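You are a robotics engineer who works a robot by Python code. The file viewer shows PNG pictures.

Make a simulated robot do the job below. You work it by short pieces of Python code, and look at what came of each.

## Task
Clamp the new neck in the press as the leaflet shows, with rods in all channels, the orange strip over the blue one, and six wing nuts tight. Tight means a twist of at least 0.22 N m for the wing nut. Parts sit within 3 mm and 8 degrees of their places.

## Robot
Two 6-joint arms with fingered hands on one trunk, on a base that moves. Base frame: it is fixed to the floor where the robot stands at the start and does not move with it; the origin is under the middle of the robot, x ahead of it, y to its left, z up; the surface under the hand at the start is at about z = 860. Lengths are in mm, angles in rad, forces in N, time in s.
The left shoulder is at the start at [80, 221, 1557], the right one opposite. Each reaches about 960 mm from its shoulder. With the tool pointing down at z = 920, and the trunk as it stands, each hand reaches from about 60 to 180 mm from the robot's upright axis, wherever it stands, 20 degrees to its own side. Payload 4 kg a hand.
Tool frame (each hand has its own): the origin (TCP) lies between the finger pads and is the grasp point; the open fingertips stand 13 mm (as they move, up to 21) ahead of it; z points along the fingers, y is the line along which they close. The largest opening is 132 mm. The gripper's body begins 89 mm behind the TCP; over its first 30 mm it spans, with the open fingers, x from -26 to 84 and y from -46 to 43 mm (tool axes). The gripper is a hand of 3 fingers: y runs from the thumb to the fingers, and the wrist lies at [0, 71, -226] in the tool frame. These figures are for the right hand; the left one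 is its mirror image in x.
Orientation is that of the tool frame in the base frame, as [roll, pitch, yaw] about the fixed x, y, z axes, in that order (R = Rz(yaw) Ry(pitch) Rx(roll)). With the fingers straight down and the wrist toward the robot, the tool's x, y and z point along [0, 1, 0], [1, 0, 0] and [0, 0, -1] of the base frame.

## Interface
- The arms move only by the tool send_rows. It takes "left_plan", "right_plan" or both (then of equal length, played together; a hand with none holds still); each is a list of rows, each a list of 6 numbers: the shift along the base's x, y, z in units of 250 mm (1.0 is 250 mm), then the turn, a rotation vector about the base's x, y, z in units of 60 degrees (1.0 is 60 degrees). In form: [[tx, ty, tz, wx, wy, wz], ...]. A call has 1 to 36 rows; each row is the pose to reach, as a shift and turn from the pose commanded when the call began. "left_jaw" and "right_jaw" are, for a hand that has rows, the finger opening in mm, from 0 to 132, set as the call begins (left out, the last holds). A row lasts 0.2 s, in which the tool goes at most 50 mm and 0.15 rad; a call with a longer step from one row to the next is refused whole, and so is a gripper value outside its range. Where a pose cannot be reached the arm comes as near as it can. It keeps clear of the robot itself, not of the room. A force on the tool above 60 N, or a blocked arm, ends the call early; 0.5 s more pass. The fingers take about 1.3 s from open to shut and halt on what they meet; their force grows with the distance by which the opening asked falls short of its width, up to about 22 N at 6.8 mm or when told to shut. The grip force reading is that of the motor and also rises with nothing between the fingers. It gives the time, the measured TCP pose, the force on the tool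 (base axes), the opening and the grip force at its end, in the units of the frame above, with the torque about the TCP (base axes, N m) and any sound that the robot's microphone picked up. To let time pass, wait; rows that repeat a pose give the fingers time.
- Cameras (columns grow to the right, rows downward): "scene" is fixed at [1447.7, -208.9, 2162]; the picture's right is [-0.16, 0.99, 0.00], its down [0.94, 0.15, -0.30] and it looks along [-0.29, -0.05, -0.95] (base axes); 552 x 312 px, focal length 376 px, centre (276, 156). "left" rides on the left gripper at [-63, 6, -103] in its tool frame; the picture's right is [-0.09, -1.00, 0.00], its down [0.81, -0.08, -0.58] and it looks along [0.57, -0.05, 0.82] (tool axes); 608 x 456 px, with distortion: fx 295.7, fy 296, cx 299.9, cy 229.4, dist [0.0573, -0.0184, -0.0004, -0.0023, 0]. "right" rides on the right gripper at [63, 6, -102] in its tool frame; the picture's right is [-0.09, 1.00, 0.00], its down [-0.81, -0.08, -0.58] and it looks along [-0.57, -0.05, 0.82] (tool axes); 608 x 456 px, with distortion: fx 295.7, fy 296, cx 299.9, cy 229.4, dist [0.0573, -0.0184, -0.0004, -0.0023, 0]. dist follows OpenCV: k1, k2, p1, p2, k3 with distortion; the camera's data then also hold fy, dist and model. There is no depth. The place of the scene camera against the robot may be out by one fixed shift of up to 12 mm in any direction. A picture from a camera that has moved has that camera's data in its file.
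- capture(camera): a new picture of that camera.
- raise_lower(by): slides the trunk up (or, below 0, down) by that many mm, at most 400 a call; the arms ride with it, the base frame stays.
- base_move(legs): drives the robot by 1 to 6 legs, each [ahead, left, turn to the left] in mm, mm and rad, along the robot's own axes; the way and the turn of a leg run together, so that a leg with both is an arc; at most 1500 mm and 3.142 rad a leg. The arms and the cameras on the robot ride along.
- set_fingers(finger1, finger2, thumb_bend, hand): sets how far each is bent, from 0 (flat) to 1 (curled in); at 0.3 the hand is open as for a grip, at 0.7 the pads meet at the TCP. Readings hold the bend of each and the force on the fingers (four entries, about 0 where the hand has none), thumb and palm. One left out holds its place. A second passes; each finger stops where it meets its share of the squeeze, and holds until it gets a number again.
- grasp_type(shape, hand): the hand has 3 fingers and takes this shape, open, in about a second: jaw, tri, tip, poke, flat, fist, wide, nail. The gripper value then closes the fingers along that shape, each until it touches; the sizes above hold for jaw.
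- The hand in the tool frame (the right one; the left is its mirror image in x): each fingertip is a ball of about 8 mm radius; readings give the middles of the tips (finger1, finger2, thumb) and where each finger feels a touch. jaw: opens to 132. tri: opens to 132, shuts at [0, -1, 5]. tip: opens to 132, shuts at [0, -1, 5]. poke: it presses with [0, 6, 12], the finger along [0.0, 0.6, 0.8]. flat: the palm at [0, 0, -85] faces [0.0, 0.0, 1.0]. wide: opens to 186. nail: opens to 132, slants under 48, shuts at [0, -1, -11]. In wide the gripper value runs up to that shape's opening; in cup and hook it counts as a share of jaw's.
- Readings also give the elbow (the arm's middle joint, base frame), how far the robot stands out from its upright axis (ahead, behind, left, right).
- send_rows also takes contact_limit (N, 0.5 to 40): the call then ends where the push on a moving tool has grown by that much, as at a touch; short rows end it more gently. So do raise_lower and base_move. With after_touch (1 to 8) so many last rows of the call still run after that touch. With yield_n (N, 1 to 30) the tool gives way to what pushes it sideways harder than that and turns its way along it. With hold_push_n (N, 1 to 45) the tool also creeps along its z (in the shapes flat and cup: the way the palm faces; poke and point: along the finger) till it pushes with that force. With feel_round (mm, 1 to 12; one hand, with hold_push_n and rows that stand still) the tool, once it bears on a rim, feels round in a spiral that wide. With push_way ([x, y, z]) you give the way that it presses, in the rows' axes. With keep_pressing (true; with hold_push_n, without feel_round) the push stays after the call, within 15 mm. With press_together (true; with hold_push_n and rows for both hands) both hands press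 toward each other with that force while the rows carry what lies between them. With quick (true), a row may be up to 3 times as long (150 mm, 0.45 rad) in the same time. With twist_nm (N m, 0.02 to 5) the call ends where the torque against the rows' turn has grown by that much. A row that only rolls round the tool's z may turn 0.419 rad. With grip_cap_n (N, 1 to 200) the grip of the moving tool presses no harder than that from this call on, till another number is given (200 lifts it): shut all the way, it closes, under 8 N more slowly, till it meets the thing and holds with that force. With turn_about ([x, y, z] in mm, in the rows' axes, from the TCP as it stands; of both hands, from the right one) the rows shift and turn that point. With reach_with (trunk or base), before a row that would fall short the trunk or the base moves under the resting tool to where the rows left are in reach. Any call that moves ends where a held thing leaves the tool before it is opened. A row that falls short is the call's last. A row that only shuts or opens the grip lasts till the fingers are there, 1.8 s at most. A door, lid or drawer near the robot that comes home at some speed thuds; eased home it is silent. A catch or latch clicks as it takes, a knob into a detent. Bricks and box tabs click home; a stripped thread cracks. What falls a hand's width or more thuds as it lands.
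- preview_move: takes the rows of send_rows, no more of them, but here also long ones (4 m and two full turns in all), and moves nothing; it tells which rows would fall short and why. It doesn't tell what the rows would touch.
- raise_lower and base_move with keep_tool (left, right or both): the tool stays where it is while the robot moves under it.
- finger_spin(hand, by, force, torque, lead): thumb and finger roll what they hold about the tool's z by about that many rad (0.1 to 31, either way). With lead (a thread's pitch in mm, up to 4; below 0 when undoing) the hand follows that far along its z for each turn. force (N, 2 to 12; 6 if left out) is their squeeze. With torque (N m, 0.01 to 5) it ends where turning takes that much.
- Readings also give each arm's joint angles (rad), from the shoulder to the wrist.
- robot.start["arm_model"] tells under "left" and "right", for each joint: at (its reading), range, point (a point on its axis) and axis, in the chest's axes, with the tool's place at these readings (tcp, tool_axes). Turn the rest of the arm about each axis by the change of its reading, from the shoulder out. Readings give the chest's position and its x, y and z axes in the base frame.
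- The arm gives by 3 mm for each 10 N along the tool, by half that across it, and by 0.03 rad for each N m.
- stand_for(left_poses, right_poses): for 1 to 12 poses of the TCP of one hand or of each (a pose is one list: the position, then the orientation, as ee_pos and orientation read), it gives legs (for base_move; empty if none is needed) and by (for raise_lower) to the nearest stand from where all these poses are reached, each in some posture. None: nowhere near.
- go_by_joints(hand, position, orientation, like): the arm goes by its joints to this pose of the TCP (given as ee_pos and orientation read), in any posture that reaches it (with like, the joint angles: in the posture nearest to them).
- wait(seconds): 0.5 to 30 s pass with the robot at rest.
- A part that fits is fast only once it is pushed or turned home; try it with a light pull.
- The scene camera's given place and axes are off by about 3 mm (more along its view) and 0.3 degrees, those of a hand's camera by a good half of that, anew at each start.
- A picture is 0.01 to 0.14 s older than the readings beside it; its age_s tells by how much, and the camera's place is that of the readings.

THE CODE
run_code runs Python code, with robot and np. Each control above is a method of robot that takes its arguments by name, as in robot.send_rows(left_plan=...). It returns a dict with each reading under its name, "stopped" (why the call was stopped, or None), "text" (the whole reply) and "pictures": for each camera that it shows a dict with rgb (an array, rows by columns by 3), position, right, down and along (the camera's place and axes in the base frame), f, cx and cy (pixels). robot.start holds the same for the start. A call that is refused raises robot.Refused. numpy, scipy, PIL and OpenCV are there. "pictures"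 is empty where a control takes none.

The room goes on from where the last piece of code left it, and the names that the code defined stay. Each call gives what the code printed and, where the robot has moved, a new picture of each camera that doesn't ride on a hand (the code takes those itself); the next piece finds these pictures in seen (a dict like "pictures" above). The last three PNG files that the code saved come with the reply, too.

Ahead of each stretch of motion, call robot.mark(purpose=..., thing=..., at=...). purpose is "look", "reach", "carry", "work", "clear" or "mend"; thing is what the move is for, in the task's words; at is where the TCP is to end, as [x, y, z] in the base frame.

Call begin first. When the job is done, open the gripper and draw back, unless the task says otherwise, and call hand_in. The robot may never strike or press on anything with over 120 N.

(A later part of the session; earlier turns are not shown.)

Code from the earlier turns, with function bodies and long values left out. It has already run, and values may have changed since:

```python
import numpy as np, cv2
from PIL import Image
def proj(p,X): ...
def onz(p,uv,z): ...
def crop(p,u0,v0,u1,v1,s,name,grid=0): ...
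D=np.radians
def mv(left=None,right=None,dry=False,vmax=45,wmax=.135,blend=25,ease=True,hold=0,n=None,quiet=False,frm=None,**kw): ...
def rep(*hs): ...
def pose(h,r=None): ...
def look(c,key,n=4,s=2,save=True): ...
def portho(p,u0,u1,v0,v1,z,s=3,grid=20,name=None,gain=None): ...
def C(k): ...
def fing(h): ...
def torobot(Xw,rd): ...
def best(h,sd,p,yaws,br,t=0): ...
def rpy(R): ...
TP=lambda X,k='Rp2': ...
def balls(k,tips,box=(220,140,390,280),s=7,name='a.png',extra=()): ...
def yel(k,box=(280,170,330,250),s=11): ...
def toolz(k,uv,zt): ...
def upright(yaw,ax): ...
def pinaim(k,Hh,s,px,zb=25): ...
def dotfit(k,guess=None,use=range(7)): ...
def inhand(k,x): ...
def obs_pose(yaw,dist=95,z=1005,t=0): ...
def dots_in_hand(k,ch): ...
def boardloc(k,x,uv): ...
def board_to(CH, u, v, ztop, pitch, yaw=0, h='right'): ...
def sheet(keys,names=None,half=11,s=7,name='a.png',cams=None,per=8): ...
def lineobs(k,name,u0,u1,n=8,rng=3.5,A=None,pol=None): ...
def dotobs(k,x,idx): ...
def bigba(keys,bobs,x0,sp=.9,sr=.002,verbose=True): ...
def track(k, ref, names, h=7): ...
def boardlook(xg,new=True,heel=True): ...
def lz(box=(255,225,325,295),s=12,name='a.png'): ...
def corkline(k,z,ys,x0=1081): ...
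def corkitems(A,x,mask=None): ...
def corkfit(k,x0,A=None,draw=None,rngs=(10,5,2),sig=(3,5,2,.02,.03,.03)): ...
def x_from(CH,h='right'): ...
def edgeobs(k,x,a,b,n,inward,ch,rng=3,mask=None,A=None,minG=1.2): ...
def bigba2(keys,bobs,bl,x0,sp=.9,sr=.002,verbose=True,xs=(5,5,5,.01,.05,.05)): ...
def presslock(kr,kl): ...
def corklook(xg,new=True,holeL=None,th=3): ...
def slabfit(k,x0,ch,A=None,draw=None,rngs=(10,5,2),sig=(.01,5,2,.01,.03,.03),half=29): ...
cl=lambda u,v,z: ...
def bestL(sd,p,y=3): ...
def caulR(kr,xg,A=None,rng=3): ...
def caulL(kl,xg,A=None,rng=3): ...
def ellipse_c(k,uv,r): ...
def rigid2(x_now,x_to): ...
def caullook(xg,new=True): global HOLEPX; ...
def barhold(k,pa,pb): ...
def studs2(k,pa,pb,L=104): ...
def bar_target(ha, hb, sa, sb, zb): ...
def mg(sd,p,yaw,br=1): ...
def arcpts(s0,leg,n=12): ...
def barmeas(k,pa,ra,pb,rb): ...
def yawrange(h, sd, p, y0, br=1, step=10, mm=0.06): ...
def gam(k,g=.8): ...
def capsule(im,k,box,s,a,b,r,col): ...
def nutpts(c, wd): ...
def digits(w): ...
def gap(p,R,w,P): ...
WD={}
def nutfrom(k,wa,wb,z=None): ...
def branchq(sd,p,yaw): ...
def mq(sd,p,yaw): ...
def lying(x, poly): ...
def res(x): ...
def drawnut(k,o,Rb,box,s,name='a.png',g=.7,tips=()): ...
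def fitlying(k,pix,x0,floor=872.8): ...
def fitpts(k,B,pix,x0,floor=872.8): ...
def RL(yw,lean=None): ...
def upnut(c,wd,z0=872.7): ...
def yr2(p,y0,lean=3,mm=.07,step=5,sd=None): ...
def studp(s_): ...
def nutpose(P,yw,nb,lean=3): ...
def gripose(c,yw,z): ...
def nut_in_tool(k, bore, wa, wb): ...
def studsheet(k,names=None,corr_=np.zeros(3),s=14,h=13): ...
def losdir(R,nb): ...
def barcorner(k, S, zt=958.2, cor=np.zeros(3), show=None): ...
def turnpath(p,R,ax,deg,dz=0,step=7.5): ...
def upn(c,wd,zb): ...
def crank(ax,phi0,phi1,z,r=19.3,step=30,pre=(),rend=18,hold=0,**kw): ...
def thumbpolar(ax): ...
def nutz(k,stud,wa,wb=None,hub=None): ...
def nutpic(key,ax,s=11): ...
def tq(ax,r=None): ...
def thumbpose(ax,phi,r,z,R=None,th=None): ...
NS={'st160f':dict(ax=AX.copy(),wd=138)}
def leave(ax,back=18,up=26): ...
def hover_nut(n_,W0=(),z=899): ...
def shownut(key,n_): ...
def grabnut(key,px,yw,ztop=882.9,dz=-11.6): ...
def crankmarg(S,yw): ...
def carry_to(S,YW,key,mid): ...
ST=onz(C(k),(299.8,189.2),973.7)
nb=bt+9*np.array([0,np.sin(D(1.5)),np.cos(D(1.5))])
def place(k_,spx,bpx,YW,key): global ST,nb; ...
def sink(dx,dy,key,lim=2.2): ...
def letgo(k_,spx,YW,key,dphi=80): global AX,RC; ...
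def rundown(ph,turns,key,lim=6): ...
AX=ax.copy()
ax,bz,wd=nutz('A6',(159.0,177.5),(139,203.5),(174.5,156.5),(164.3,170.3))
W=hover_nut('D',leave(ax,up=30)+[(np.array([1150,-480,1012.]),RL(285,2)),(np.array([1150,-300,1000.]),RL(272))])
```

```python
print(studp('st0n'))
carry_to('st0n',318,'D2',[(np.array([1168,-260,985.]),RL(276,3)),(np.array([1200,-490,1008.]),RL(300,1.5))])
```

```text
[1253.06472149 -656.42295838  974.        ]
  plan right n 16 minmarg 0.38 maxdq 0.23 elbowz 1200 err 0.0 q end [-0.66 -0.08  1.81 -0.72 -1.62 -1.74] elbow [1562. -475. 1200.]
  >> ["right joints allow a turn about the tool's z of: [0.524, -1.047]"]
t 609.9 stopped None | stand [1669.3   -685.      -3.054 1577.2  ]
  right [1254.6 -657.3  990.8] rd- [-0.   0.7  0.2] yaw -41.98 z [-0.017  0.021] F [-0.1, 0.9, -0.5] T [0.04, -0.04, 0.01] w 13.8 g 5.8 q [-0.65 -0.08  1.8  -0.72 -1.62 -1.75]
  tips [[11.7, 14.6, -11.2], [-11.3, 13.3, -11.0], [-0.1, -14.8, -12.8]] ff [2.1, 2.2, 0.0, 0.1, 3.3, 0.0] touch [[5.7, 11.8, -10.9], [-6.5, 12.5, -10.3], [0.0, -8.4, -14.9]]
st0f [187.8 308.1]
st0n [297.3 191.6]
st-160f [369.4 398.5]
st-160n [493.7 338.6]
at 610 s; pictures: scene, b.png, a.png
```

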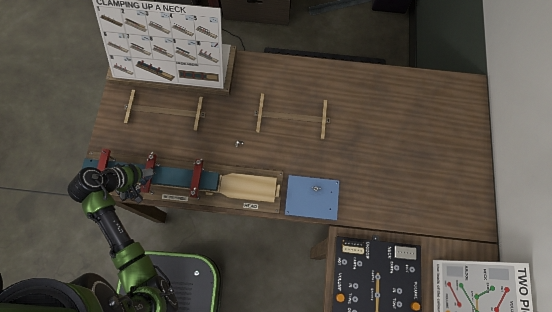

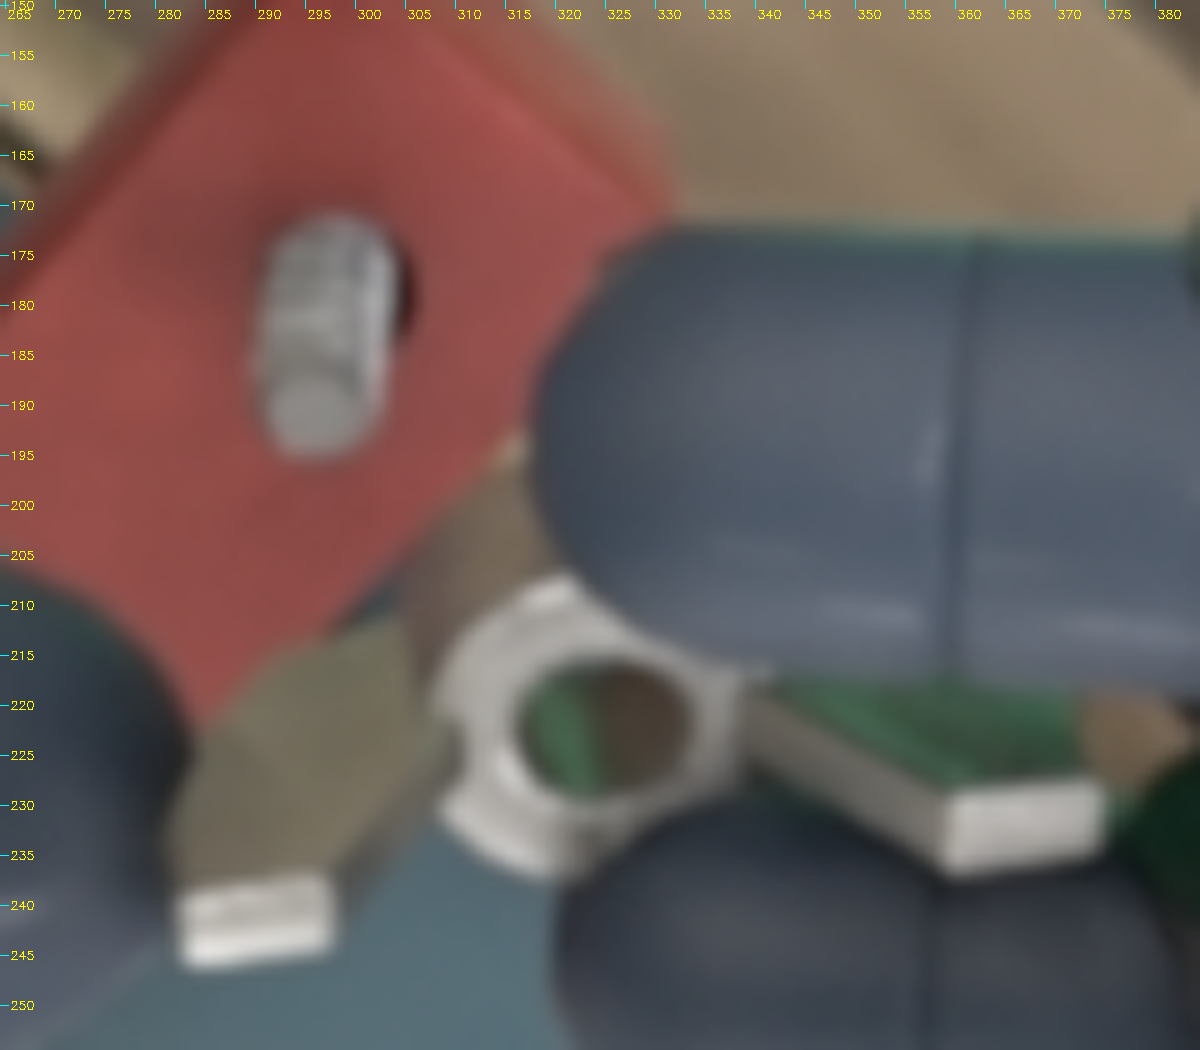

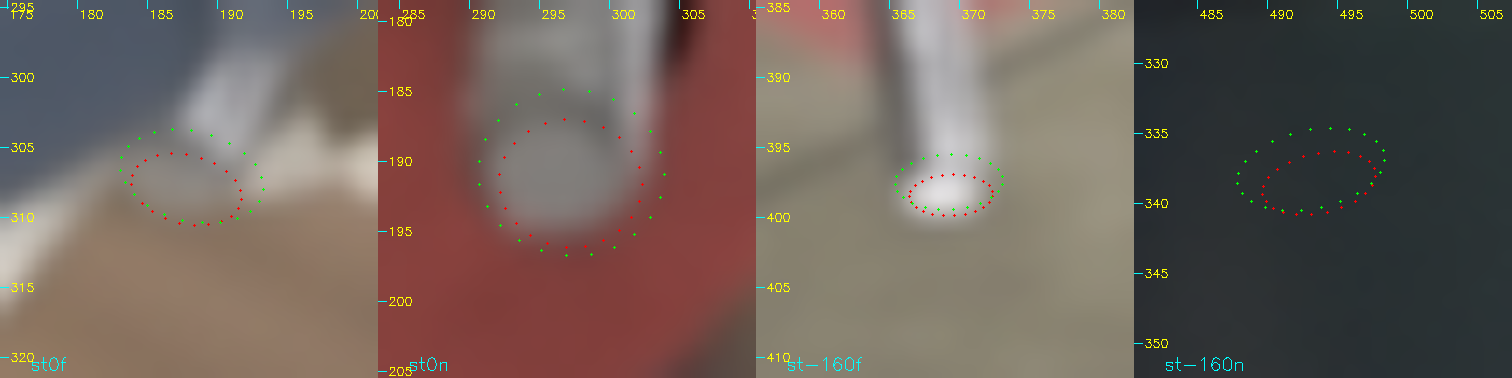

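```python
def place(k_,spx,bpx,YW,key,bias=(0.3,0.5)):
    global ST,nb
    ST=onz(C(k_),spx,973.7);bt=toolz(k_,bpx,-11);nb=bt+9*np.array([0,np.sin(D(1.5)),np.cos(D(1.5))])-[bias[0],bias[1],0];print('stud',ST.round(2),'nb',nb.round(2))
    R=RL(YW,1.5);tg=ST-R@nb
    mv(right=[(tg+[0,0,9],R),(tg+[0,0,3.5],R)],vmax=7,blend=4,hold=1,quiet=True)
    p,Rm=pose('right');print('base',(p+Rm@nb-ST).round(2));t0=ST-Rm@nb
    mv(right=[(t0+[0,0,1.5],Rm),(t0-[0,0,13],Rm)],vmax=1.6,blend=0.5,contact_limit=2.0,quiet=True);rep('right');fing('right')
    p,Rm=pose('right');print('base',(p+Rm@nb-ST).round(2))
    look('right',key,n=8,save=False);crop(gam(key,.8),265,150,385,255,10,'b.png',5)
place('D2',(296.0,191.1),(324.7,222.2),318,'D3')
```

```text
stud [1252.75 -655.92  973.7 ] nb [ 0.29  8.97 -2.  ]
  >> ["right joints allow a turn about the tool's z of: [0.698, -1.047]"]
base [-0.45  0.14  4.37]
  >> ["right joints allow a turn about the tool's z of: [0.698, -1.047]", "stopped in row 13 (right hand): the force on the tool changed by as much as was asked; the commanded pose now lies on the row's line, as far along as the tool got"]
t 615.0 stopped stopped in row 13 (right hand): the force on the tool changed by as much as was asked; the commanded pose now lies on the row's line, as far along as the tool got | stand [1669.1   -685.2     -3.054 1577.2  ]
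  right [1246.1 -650.6  959.8] rd- [0.5 0.6 0.1] yaw -41.87 z [-0.016  0.02 ] F [0.7, -0.6, -0.8] T [0.01, -0.07, -0.01] w 12.6 g 2.2 q [-0.62 -0.08  1.71 -0.72 -1.53 -1.71]
  tips [[12.3, 14.6, -10.6], [-11.3, 13.3, -11.0], [-0.4, -14.5, -12.3]] ff [2.1, 3.7, 0.1, 0.0, 1.7, 0.1] touch [[6.6, 12.4, -11.1], [-5.9, 11.0, -7.0], [-0.3, -9.2, -14.9]]
base [  0.22  -0.48 -12.11]
at 615 s; pictures: scene, b.png
```

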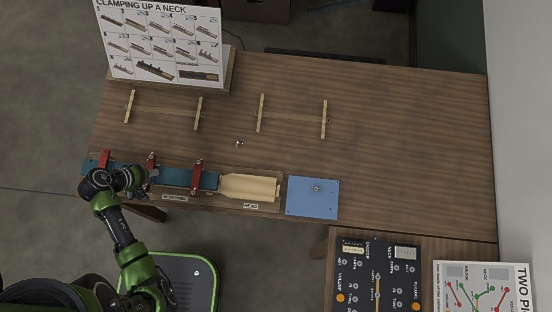

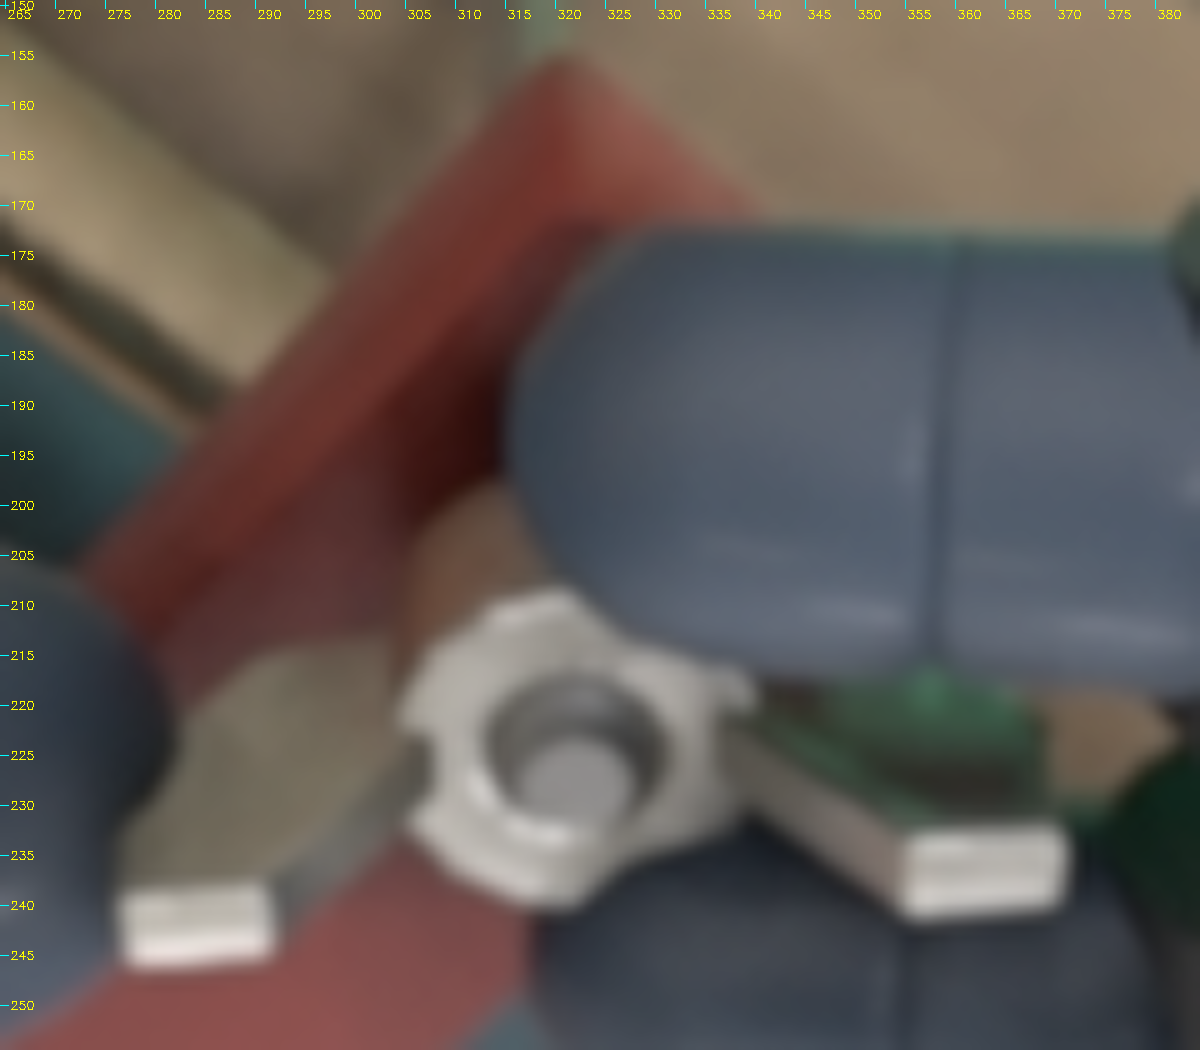

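```python
letgo('D3',(322.2,228.2),318,'D4')
```

```text
[1252.42 -656.18  973.7 ] [1252.75 -655.92  973.7 ]
  >> ["right joints allow a turn about the tool's z of: [0.698, -1.047]"]
  >> ["right joints allow a turn about the tool's z of: [0.349, -1.222]"]
t 618.9 stopped None | stand [1669.2   -685.      -3.054 1577.2  ]
  right [1280.  -704.   997.6] rd- [ 0.6 -0.5  0.1] yaw -42.47 z [-0.005 -0.003] F [0.4, -0.2, -0.3] T [-0.03, -0.01, 0.01] w 90.0 g 0.1 q [-0.78 -0.04  1.79 -0.71 -1.72 -1.66]
  tips [[11.9, 52.9, 4.7], [-12.5, 53.3, 4.7], [0.1, -53.3, 4.9]] ff [0.0, 0.0, 0.0, 0.0, 0.1, 0.1] touch None
[177.49775044 158.32941308]
at 619 s; pictures: scene, b.png
```

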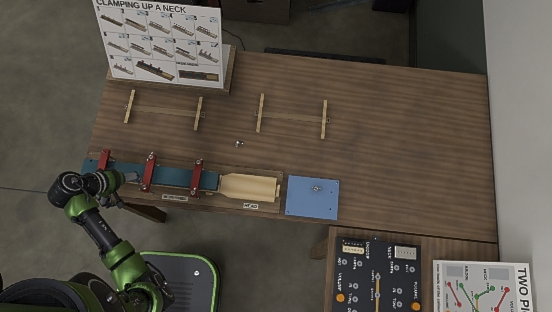

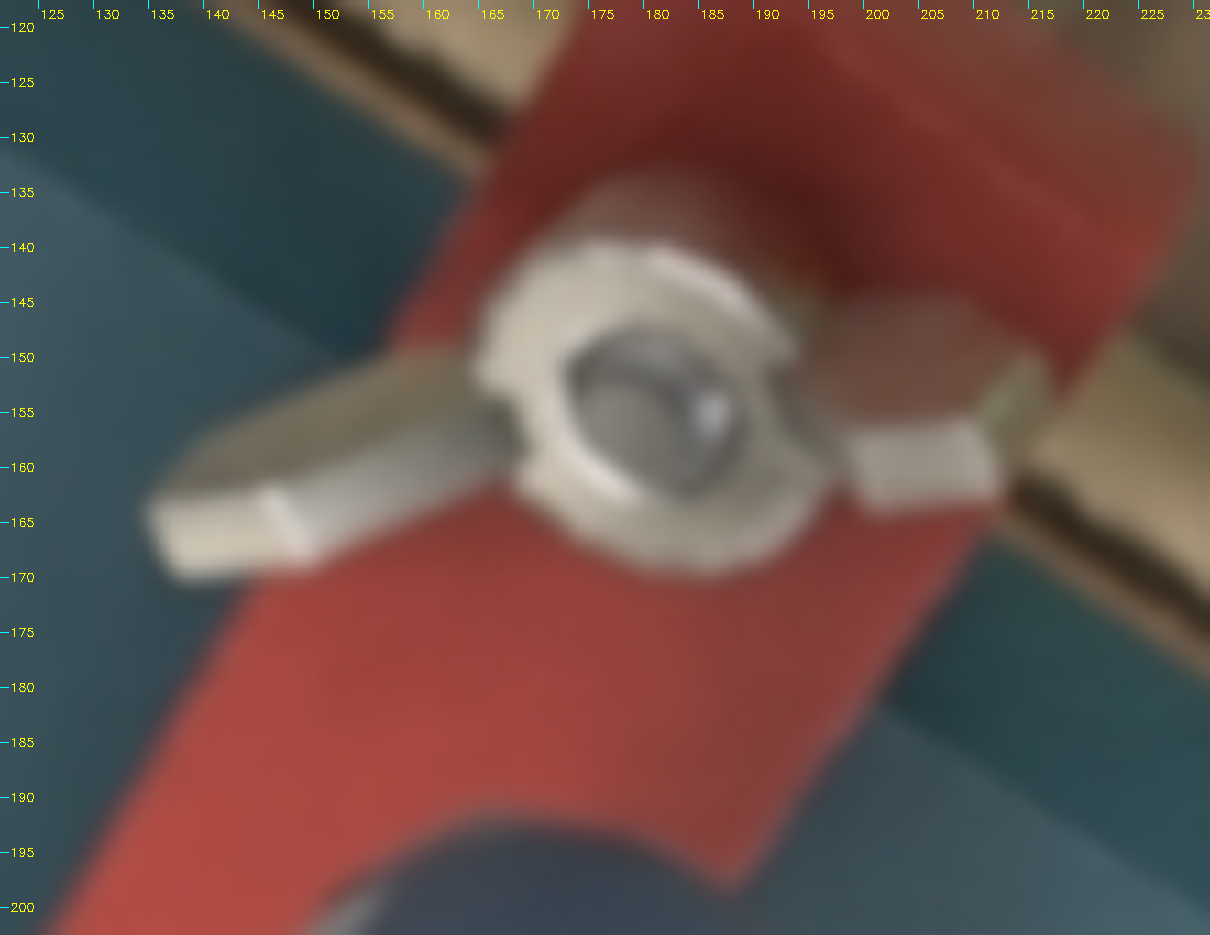

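```python
ax,bz,wd=nutz('D4',(178.7,156.9),(142,166),(205.3,160),(181,154.5))
print(thumbpolar(ax),AX)
AX=(ax+AX)/2
rundown(218,3.3,'D5')
```

```text
D4 axis [1253.37 -656.24  973.7 ] base z 962.19 dir 138.3 [ 0.3 -0.4 -0.4 -0.1 -0.4  0.2]
(np.float64(222.9), np.float64(17.2), np.float64(992.8)) [1252.42024095 -656.17524545  973.7       ]
t 634.0 stopped None | stand [1668.8   -685.1     -3.055 1577.2  ]
  right [1288.1 -678.5  979.4] rd- [-0.5  0.2  0.2] yaw -42.09 z [-0.003 -0.004] F [-2.1, -0.2, -0.8] T [-0.02, 0.0, 0.13] w 90.0 g 0.1 q [-0.75 -0.11  1.8  -0.7  -1.66 -1.65]
  tips [[11.9, 52.9, 4.7], [-12.5, 53.3, 4.7], [0.2, -56.6, 4.1]] ff [0.1, 0.0, 0.0, 0.0, 2.5, 0.1] touch [None, None, [4.3, -49.9, 3.6]]
(np.float64(112.8), np.float64(17.1), np.float64(975.3)) 0.076
[208.02213587 224.09326252]
at 634 s; pictures: scene, b.png
```

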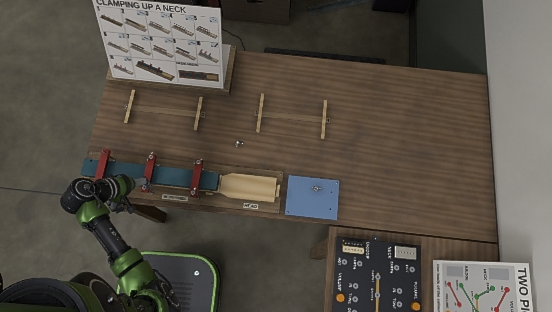

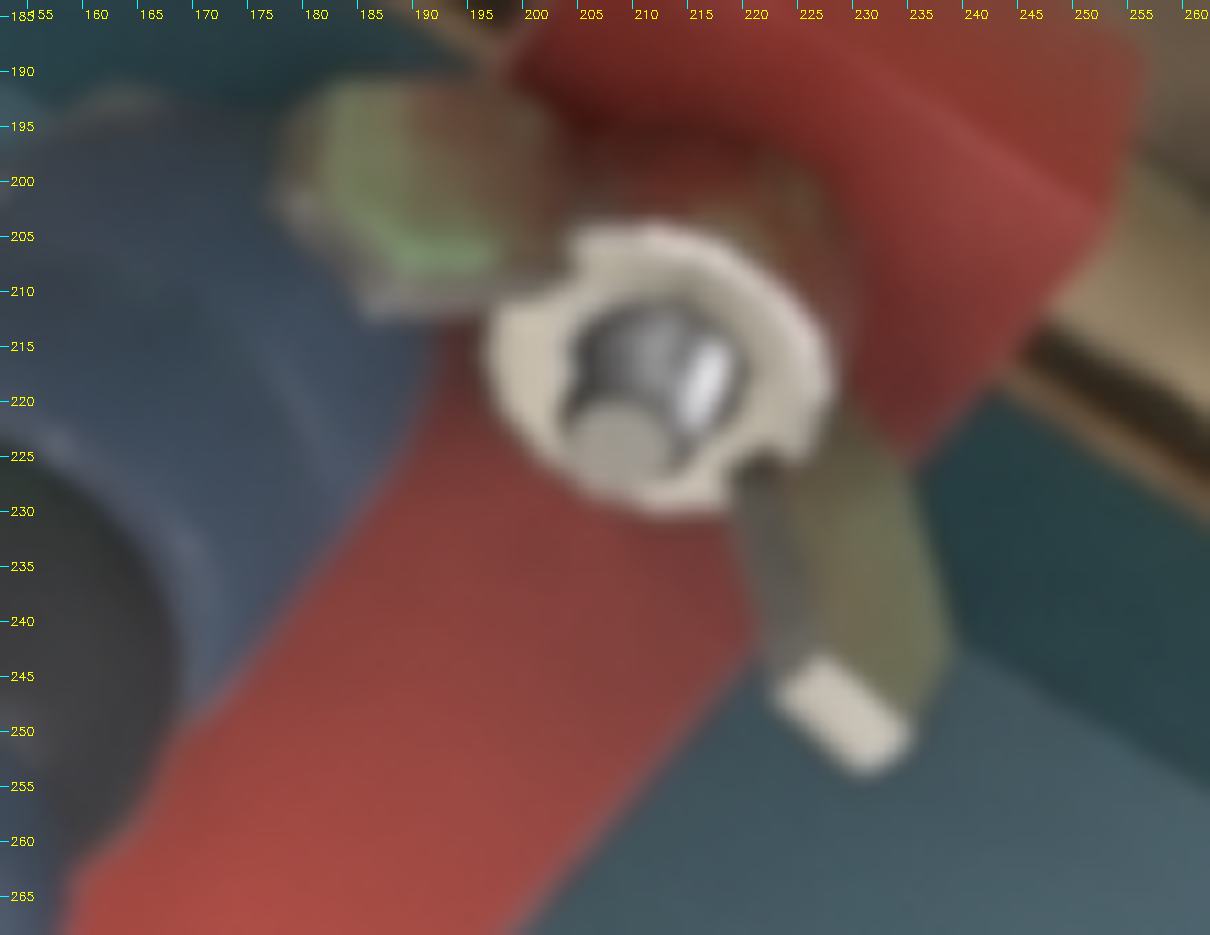

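```python
ax,bz,wd=nutz('D5',(208.7,224.2),(229.2,248.5),None,(212.2,217.2))
print(thumbpolar(ax),AX)
```

```text
D5 axis [1253.04 -656.45  973.7 ] base z 959.18 dir 259.5 [-0.2 -0.3 -0.4  0.1]
(np.float64(113.0), np.float64(17.4), np.float64(975.3)) [1252.89432738 -656.2051364   973.7       ]
at 634 s; pictures: none, as the robot has not moved
```

```python
AX=np.array([1253.0,-656.4,973.7])
r=crank(AX,110,110-450,975.5,r=16.8,step=30,rend=16.8,contact_limit=6)
print(thumbpolar(AX),tq(AX));nutpic('D6',AX)
```

```text
t 639.9 stopped stopped in row 15 (right hand): the force on the tool changed by as much as was asked; the commanded pose now lies on the row's line, as far along as the tool got | stand [1669.3   -684.1     -3.055 1578.   ]
  right [1295.3 -677.   980.4] rd- [-0.3  0.   0.3] yaw -41.86 z [-0.006 -0.005] F [-2.9, 3.9, -1.0] T [-0.01, -0.05, -0.04] w 89.4 g 0.0 q [-0.76 -0.13  1.82 -0.7  -1.67 -1.64]
  tips [[11.9, 52.9, 4.7], [-12.5, 53.3, 4.7], [-0.1, -54.6, 3.5]] ff [0.0, 0.0, 0.0, 0.1, 4.5, 0.0] touch [None, None, [0.4, -46.4, 3.7]]
  >> ["stopped in row 15 (right hand): the force on the tool changed by as much as was asked; the commanded pose now lies on the row's line, as far along as the tool got"]
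(np.float64(84.4), np.float64(15.8), np.float64(977.0)) 0.065
[202.98522688 233.88537857]
at 640 s; pictures: scene, b.png
```

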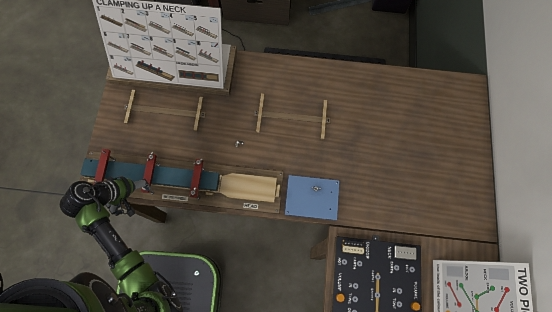

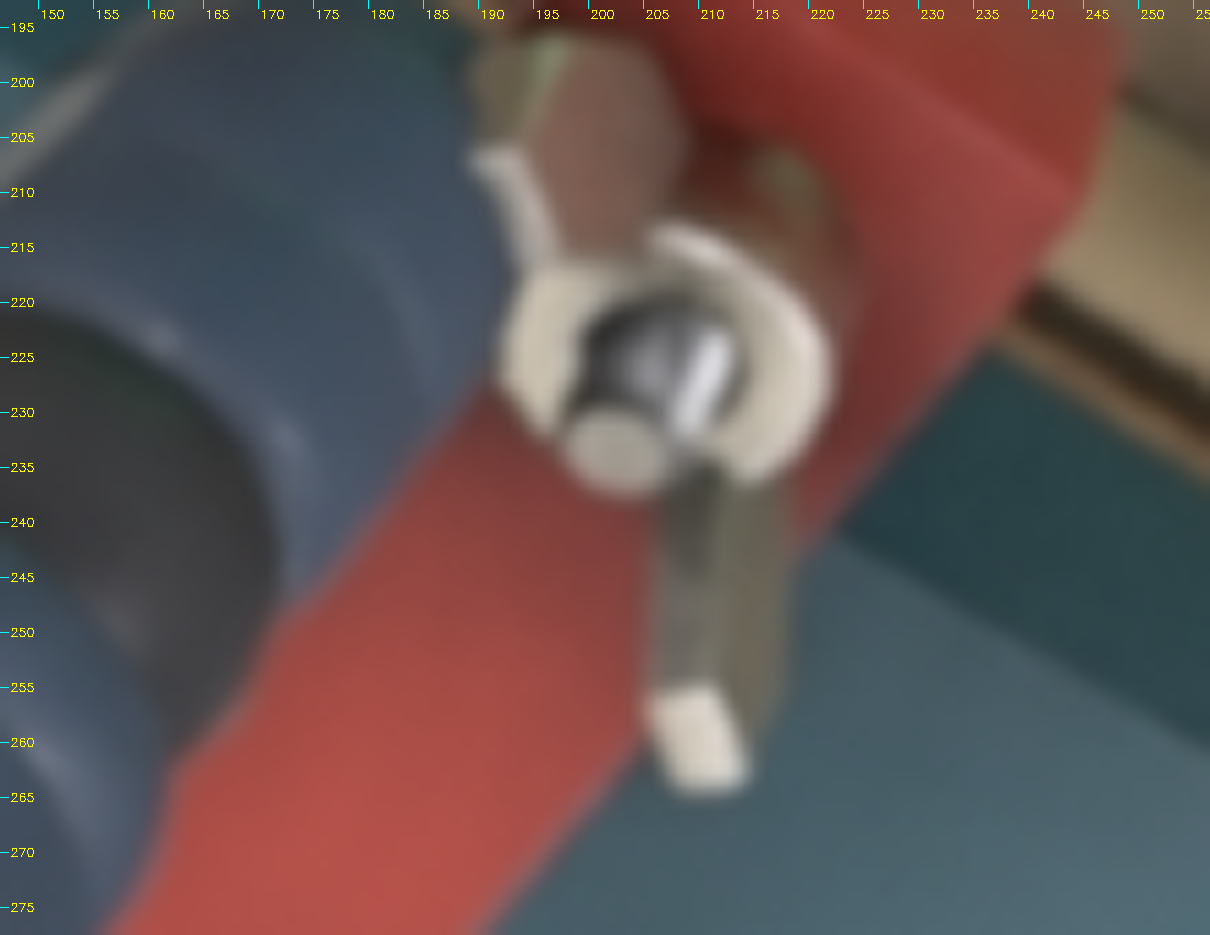

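```python
ax,bz,wd=nutz('D6',(202.5,233.5),(209.8,259.8),None,(206.8,225.7))
NS['st0n']=dict(ax=np.array([1253.0,-656.4,973.7]),wd=wd%180)
W=hover_nut('C',leave(AX,up=30)+[(np.array([1210,-480,1012.]),RL(297,2)),(np.array([1165,-280,1000.]),RL(278))])
mv(right=W,right_jaw=27,hold=1,blend=25);fing('right')
shownut('C1','C')
```

```text
D6 axis [1253.04 -656.12  973.7 ] base z 958.44 dir 229.8 [-0.  -0.2 -0.7 -0.1]
  plan right n 18 minmarg 0.30 maxdq 0.19 elbowz 1201 err 0.0 q end [ 0.7   0.45  0.82 -0.8  -0.89 -1.84] elbow [1409. -358. 1256.]
  >> ["right joints allow a turn about the tool's z of: [0.698, -0.698]"]
t 645.1 stopped None | stand [1667.3   -684.8     -3.054 1578.   ]
  right [1146.1  -90.   899.1] rd- [0.5 0.7 0.3] yaw -86.44 z [-0.007  0.088] F [-0.1, 1.0, -0.4] T [0.02, 0.03, 0.01] w 27.0 g 0.0 q [ 0.7   0.44  0.84 -0.79 -0.89 -1.85]
  tips [[12.3, 21.7, -10.7], [-12.0, 21.6, -9.3], [0.2, -22.9, -12.1]] ff [0.1, 0.0, 0.1, 0.0, 0.0, 0.1] touch None
pred [320.3 190.2]
at 645 s; pictures: scene, a.png
```

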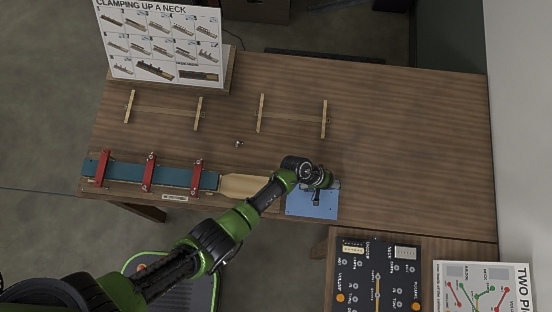

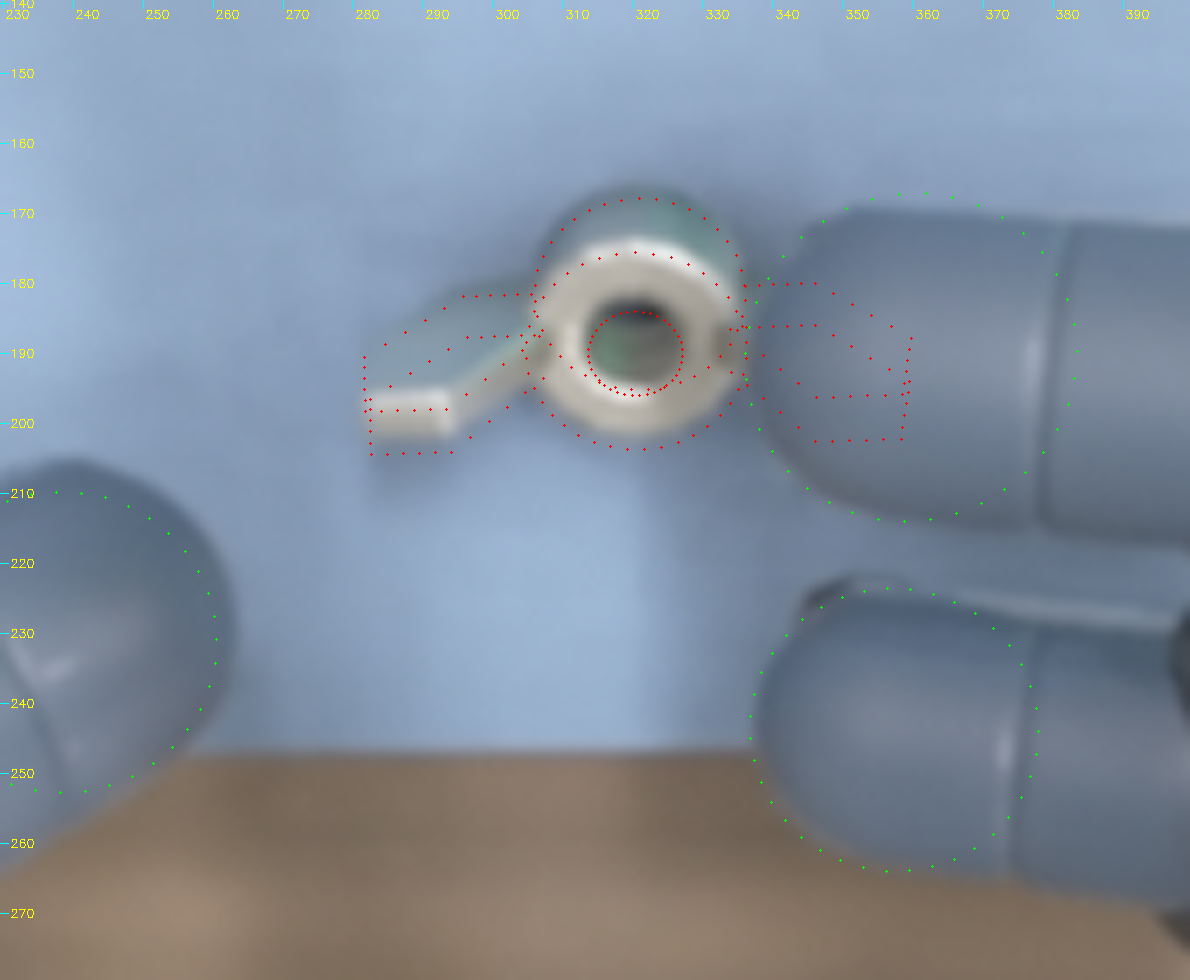

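```python
grabnut('C1',(320.0,188.2),WD['C']+180-0.5)
```

```text
nut [1147.5  -97.5  882.9]
  >> ["right joints allow a turn about the tool's z of: [0.349, -0.698]", "stopped in row 8 (right hand): the force on the tool changed by as much as was asked; the commanded pose now lies on the row's line, as far along as the tool got"]
t 647.4 stopped stopped in row 8 (right hand): the force on the tool changed by as much as was asked; the commanded pose now lies on the row's line, as far along as the tool got | stand [1667.2   -684.7     -3.054 1578.   ]
  right [1146.6  -87.5  873. ] rd- [-0.5 -0.7  0. ] yaw -87.42 z [-0.002  0.087] F [0.7, 0.4, 1.5] T [-0.02, 0.04, -0.03] w 27.0 g 0.1 q [ 0.7   0.51  0.63 -0.88 -0.81 -1.71]
  tips [[12.3, 21.7, -10.7], [-12.3, 22.5, -11.0], [0.2, -22.9, -12.1]] ff [0.5, 0.6, 0.0, 0.0, 0.1, 0.0] touch [[12.1, 22.0, -2.7], [-12.1, 22.0, -2.8], None]
  >> ["right joints allow a turn about the tool's z of: [0.349, -0.698]"]
t 648.5 stopped None | stand [1667.2   -684.7     -3.054 1578.   ]
  right [1146.7  -87.5  872.8] rd- [-0.5 -0.8 -0.1] yaw -87.43 z [-0.003  0.088] F [-0.3, 0.6, 0.1] T [0.0, -0.02, 0.0] w 15.5 g 6.0 q [ 0.7   0.51  0.63 -0.88 -0.81 -1.71]
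  tips [[11.4, 14.7, -10.3], [-11.9, 15.1, -10.6], [0.4, -15.2, -13.1]] ff [1.8, 1.7, 0.1, 0.1, 3.2, 0.0] touch [[5.4, 12.9, -12.2], [-5.0, 13.2, -10.9], [-0.2, -7.7, -14.1]]
at 649 s; pictures: scene, a.png
```

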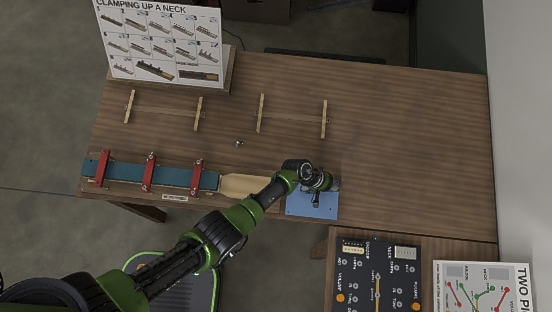

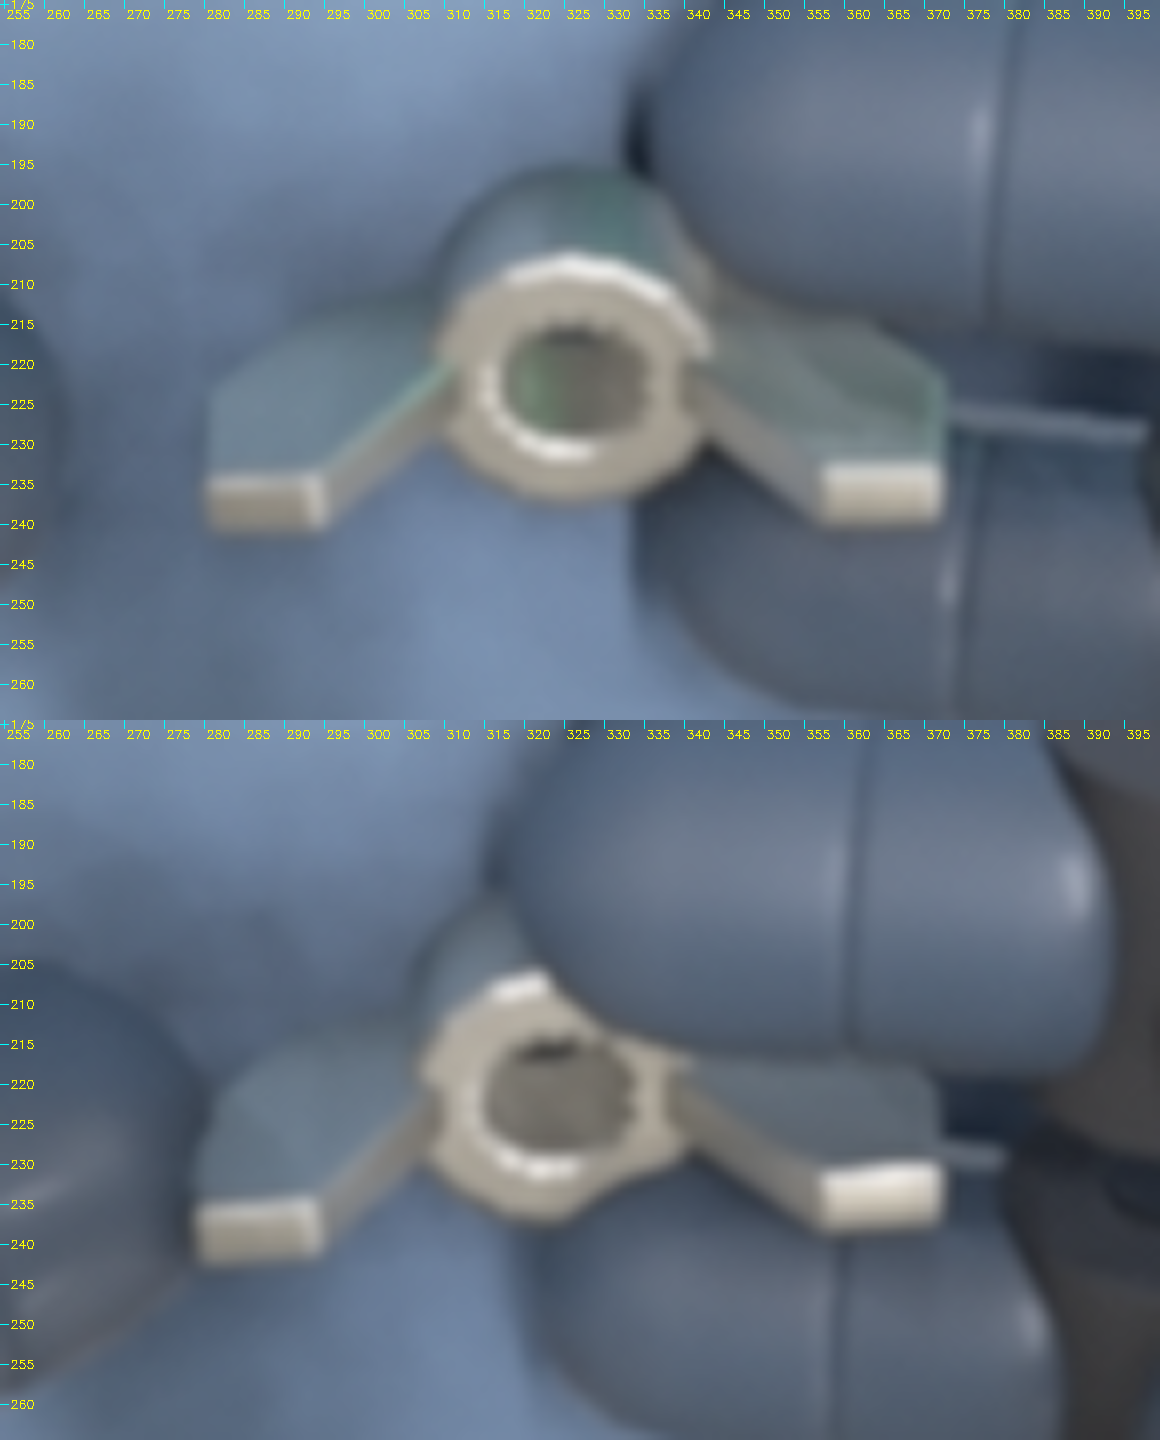

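```python
print(studp('st-160n'))
carry_to('st-160n',325,'C2',[(np.array([1160,-230,985.]),RL(280,3)),(np.array([1195,-490,1008.]),RL(298,1.5)),(np.array([1222,-690,1008.]),RL(316,1.5))])
```

```text
[1261.56215408 -815.70653634  974.        ]
  plan right n 20 minmarg 0.32 maxdq 0.27 elbowz 1201 err 0.0 q end [-0.92  0.21  1.46 -0.73 -1.68 -1.6 ] elbow [1507. -569. 1219.]
  >> ["right joints allow a turn about the tool's z of: [0.524, -1.222]"]
t 653.7 stopped None | stand [1668.7   -686.6     -3.054 1577.   ]
  right [1261.2 -815.9  991.6] rd- [-0.7  0.5  0.7] yaw -35.07 z [-0.023  0.009] F [0.5, 0.2, -0.1] T [0.0, 0.02, 0.0] w 13.9 g 6.2 q [-0.92  0.2   1.47 -0.73 -1.67 -1.6 ]
  tips [[11.4, 14.7, -10.3], [-11.9, 15.1, -10.6], [0.4, -15.2, -13.1]] ff [2.1, 2.0, 0.0, 0.1, 3.4, 0.1] touch [[6.1, 11.4, -11.3], [-6.3, 12.5, -10.7], [-0.7, -8.0, -14.5]]
st-160f [172.3 295.3]
st-160n [301.3 188.6]
at 654 s; pictures: scene, b.png, a.png
```

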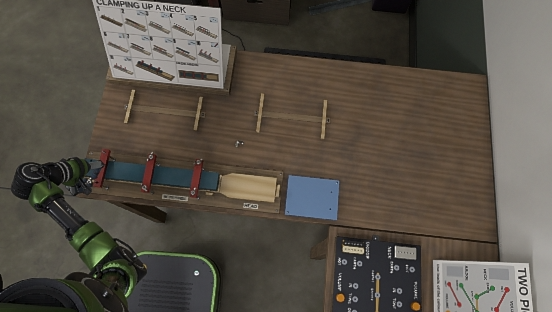

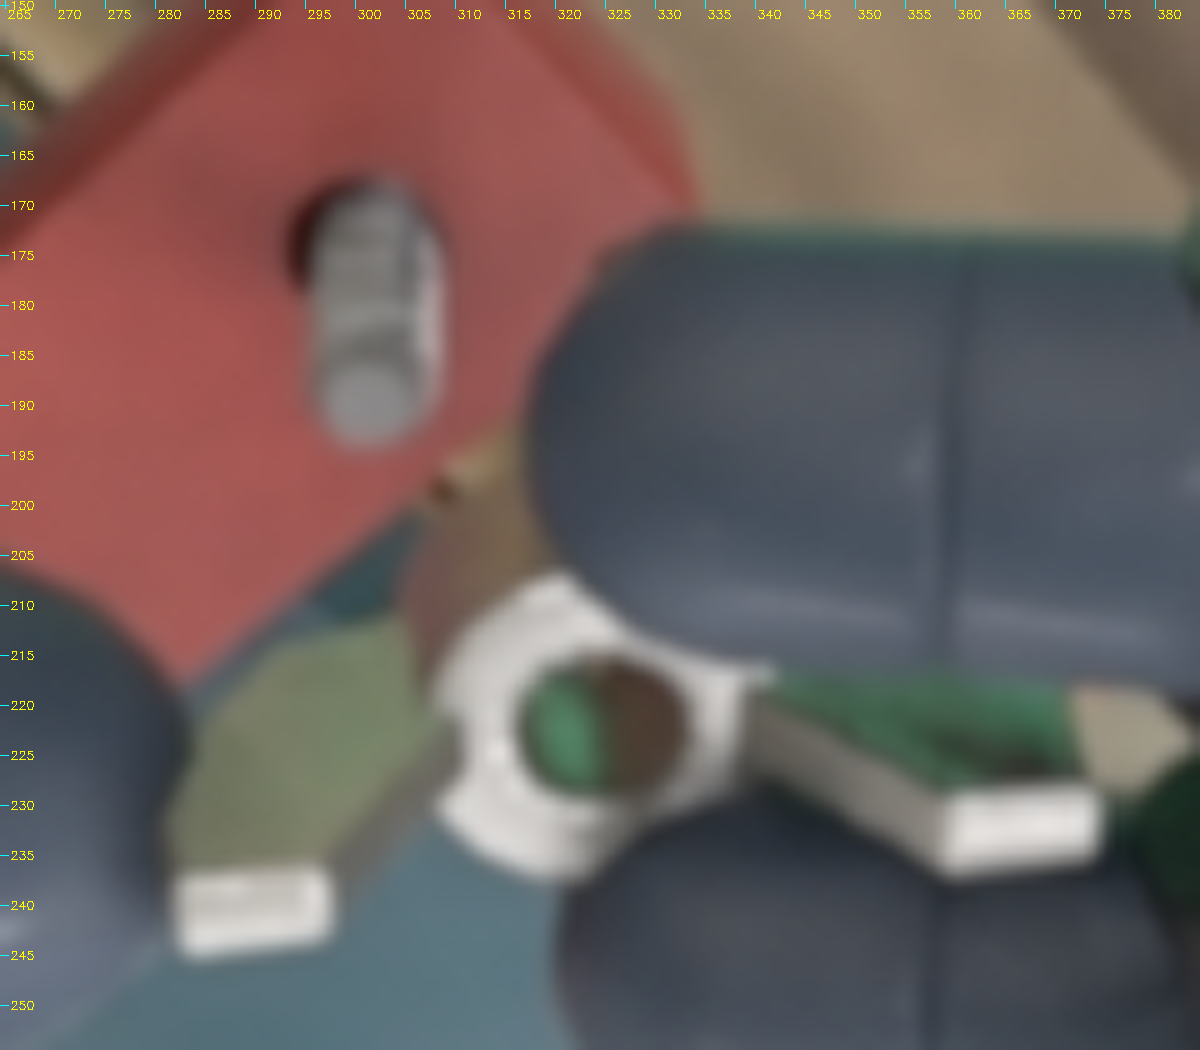

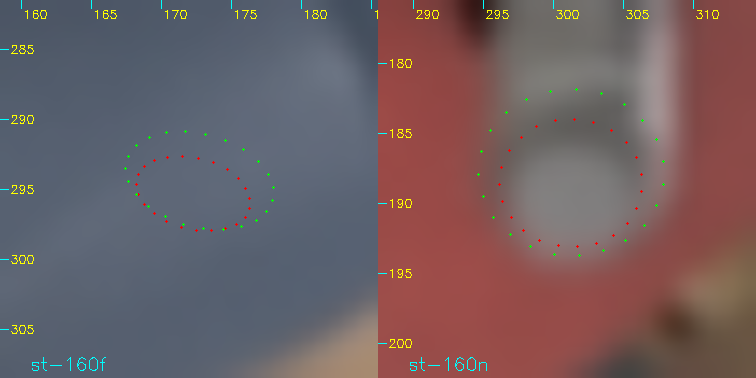

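```python
place('C2',(301.3,190.1),(324.7,222.0),325,'C3',bias=(0.3,0.3))
```

```text
stud [1260.98 -816.39  973.7 ] nb [ 0.37  9.18 -2.  ]
  >> ["right joints allow a turn about the tool's z of: [0.698, -1.222]"]
base [0.25 0.42 3.06]
  >> ["right joints allow a turn about the tool's z of: [0.698, -1.222]", "stopped in row 6 (right hand): the force on the tool changed by as much as was asked; the commanded pose now lies on the row's line, as far along as the tool got"]
t 656.9 stopped stopped in row 6 (right hand): the force on the tool changed by as much as was asked; the commanded pose now lies on the row's line, as far along as the tool got | stand [1668.9   -686.9     -3.054 1577.   ]
  right [1254.2 -812.5  970.8] rd- [-0.2 -0.5  0.6] yaw -35.02 z [-0.024  0.019] F [1.5, -0.8, -0.4] T [-0.02, 0.02, 0.03] w 13.0 g 5.7 q [-0.9   0.21  1.4  -0.73 -1.62 -1.58]
  tips [[12.0, 13.3, -11.3], [-11.9, 14.0, -10.9], [0.1, -14.1, -13.2]] ff [3.4, 2.5, 0.0, 0.0, 2.3, 0.0] touch [[5.7, 11.9, -9.8], [-5.8, 12.3, -10.8], [0.4, -6.1, -15.4]]
base [ 0.99 -1.12 -1.2 ]
at 657 s; pictures: scene, b.png
```

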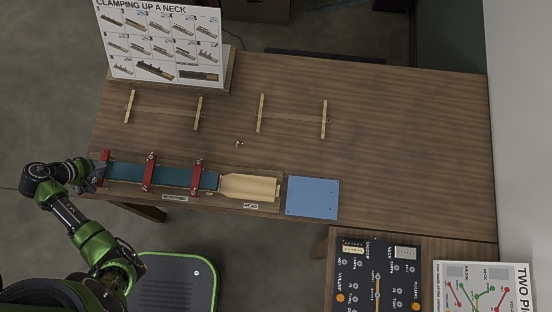

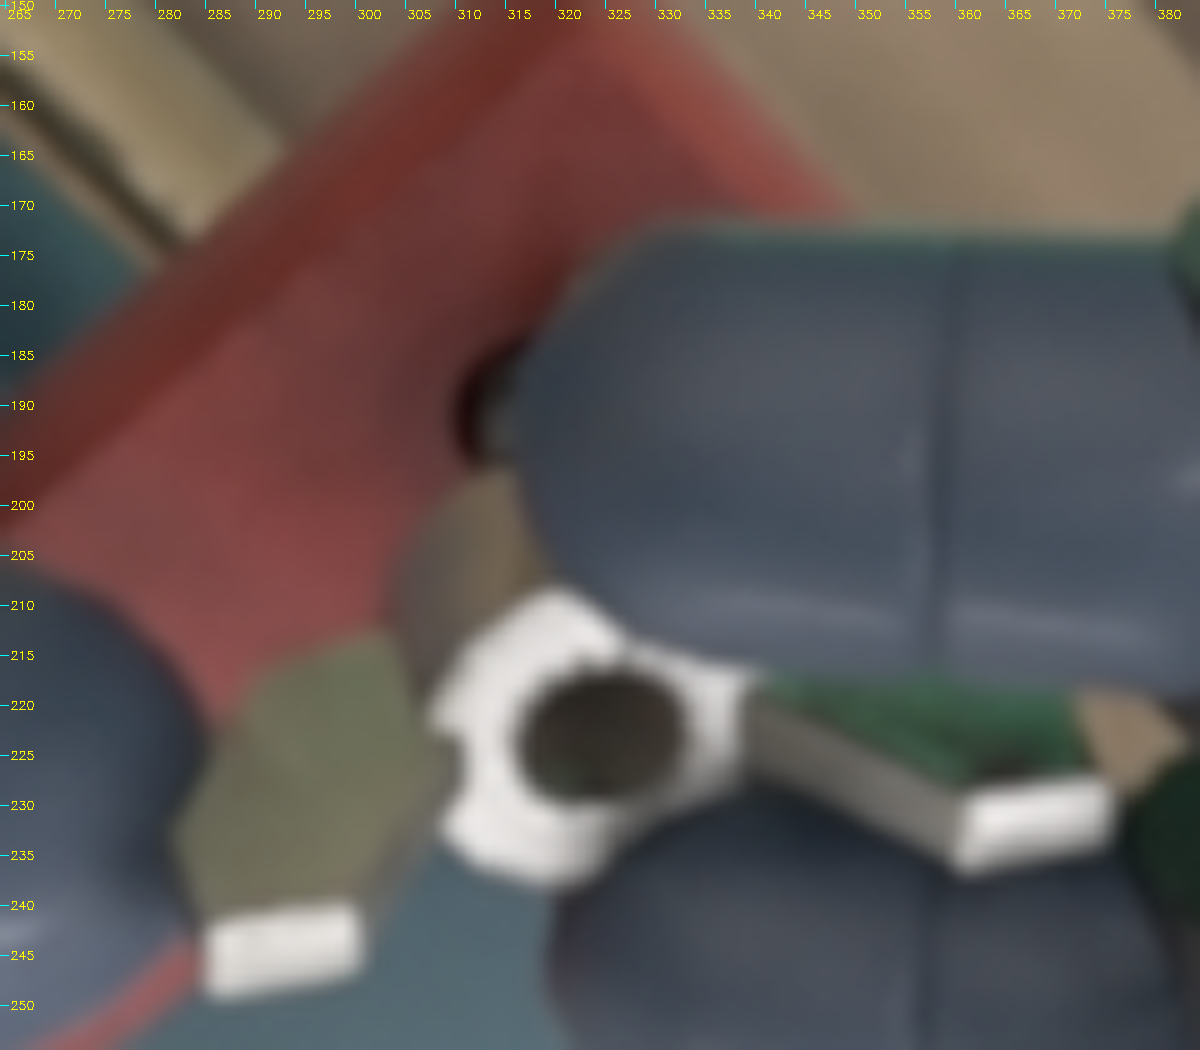

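```python
def ovl(key,ST_,box=(290,175,350,250),s=12):
    im=crop(gam(key,.6),*box,s,None,5).copy();A=C(key)
    for z,rad,col in [(973.7,2.3,(255,0,0)),(972.7,3,(0,255,0)),(958.7,3,(0,255,255))]:
        for t in np.arange(0,6.28,.26):
            u,v=proj(A,[ST_[0]+rad*np.cos(t),ST_[1]+rad*np.sin(t),z]);cv2.circle(im,(int((u-box[0]+.5)*s),int((v-box[1]+.5)*s)),1,col,-1)
    return im
Image.fromarray(np.hstack([ovl('C2',ST,(275,160,335,235)),ovl('C3',ST)])).save('a.png')
ims=[portho(C(kk),-190,-130,20,90,958.7,s=9,grid=10,gain=.7) for kk in ['C2','C3']]
Image.fromarray(np.hstack(ims)).save('b.png')
```

```text
at 657 s; pictures: a.png, b.png
```

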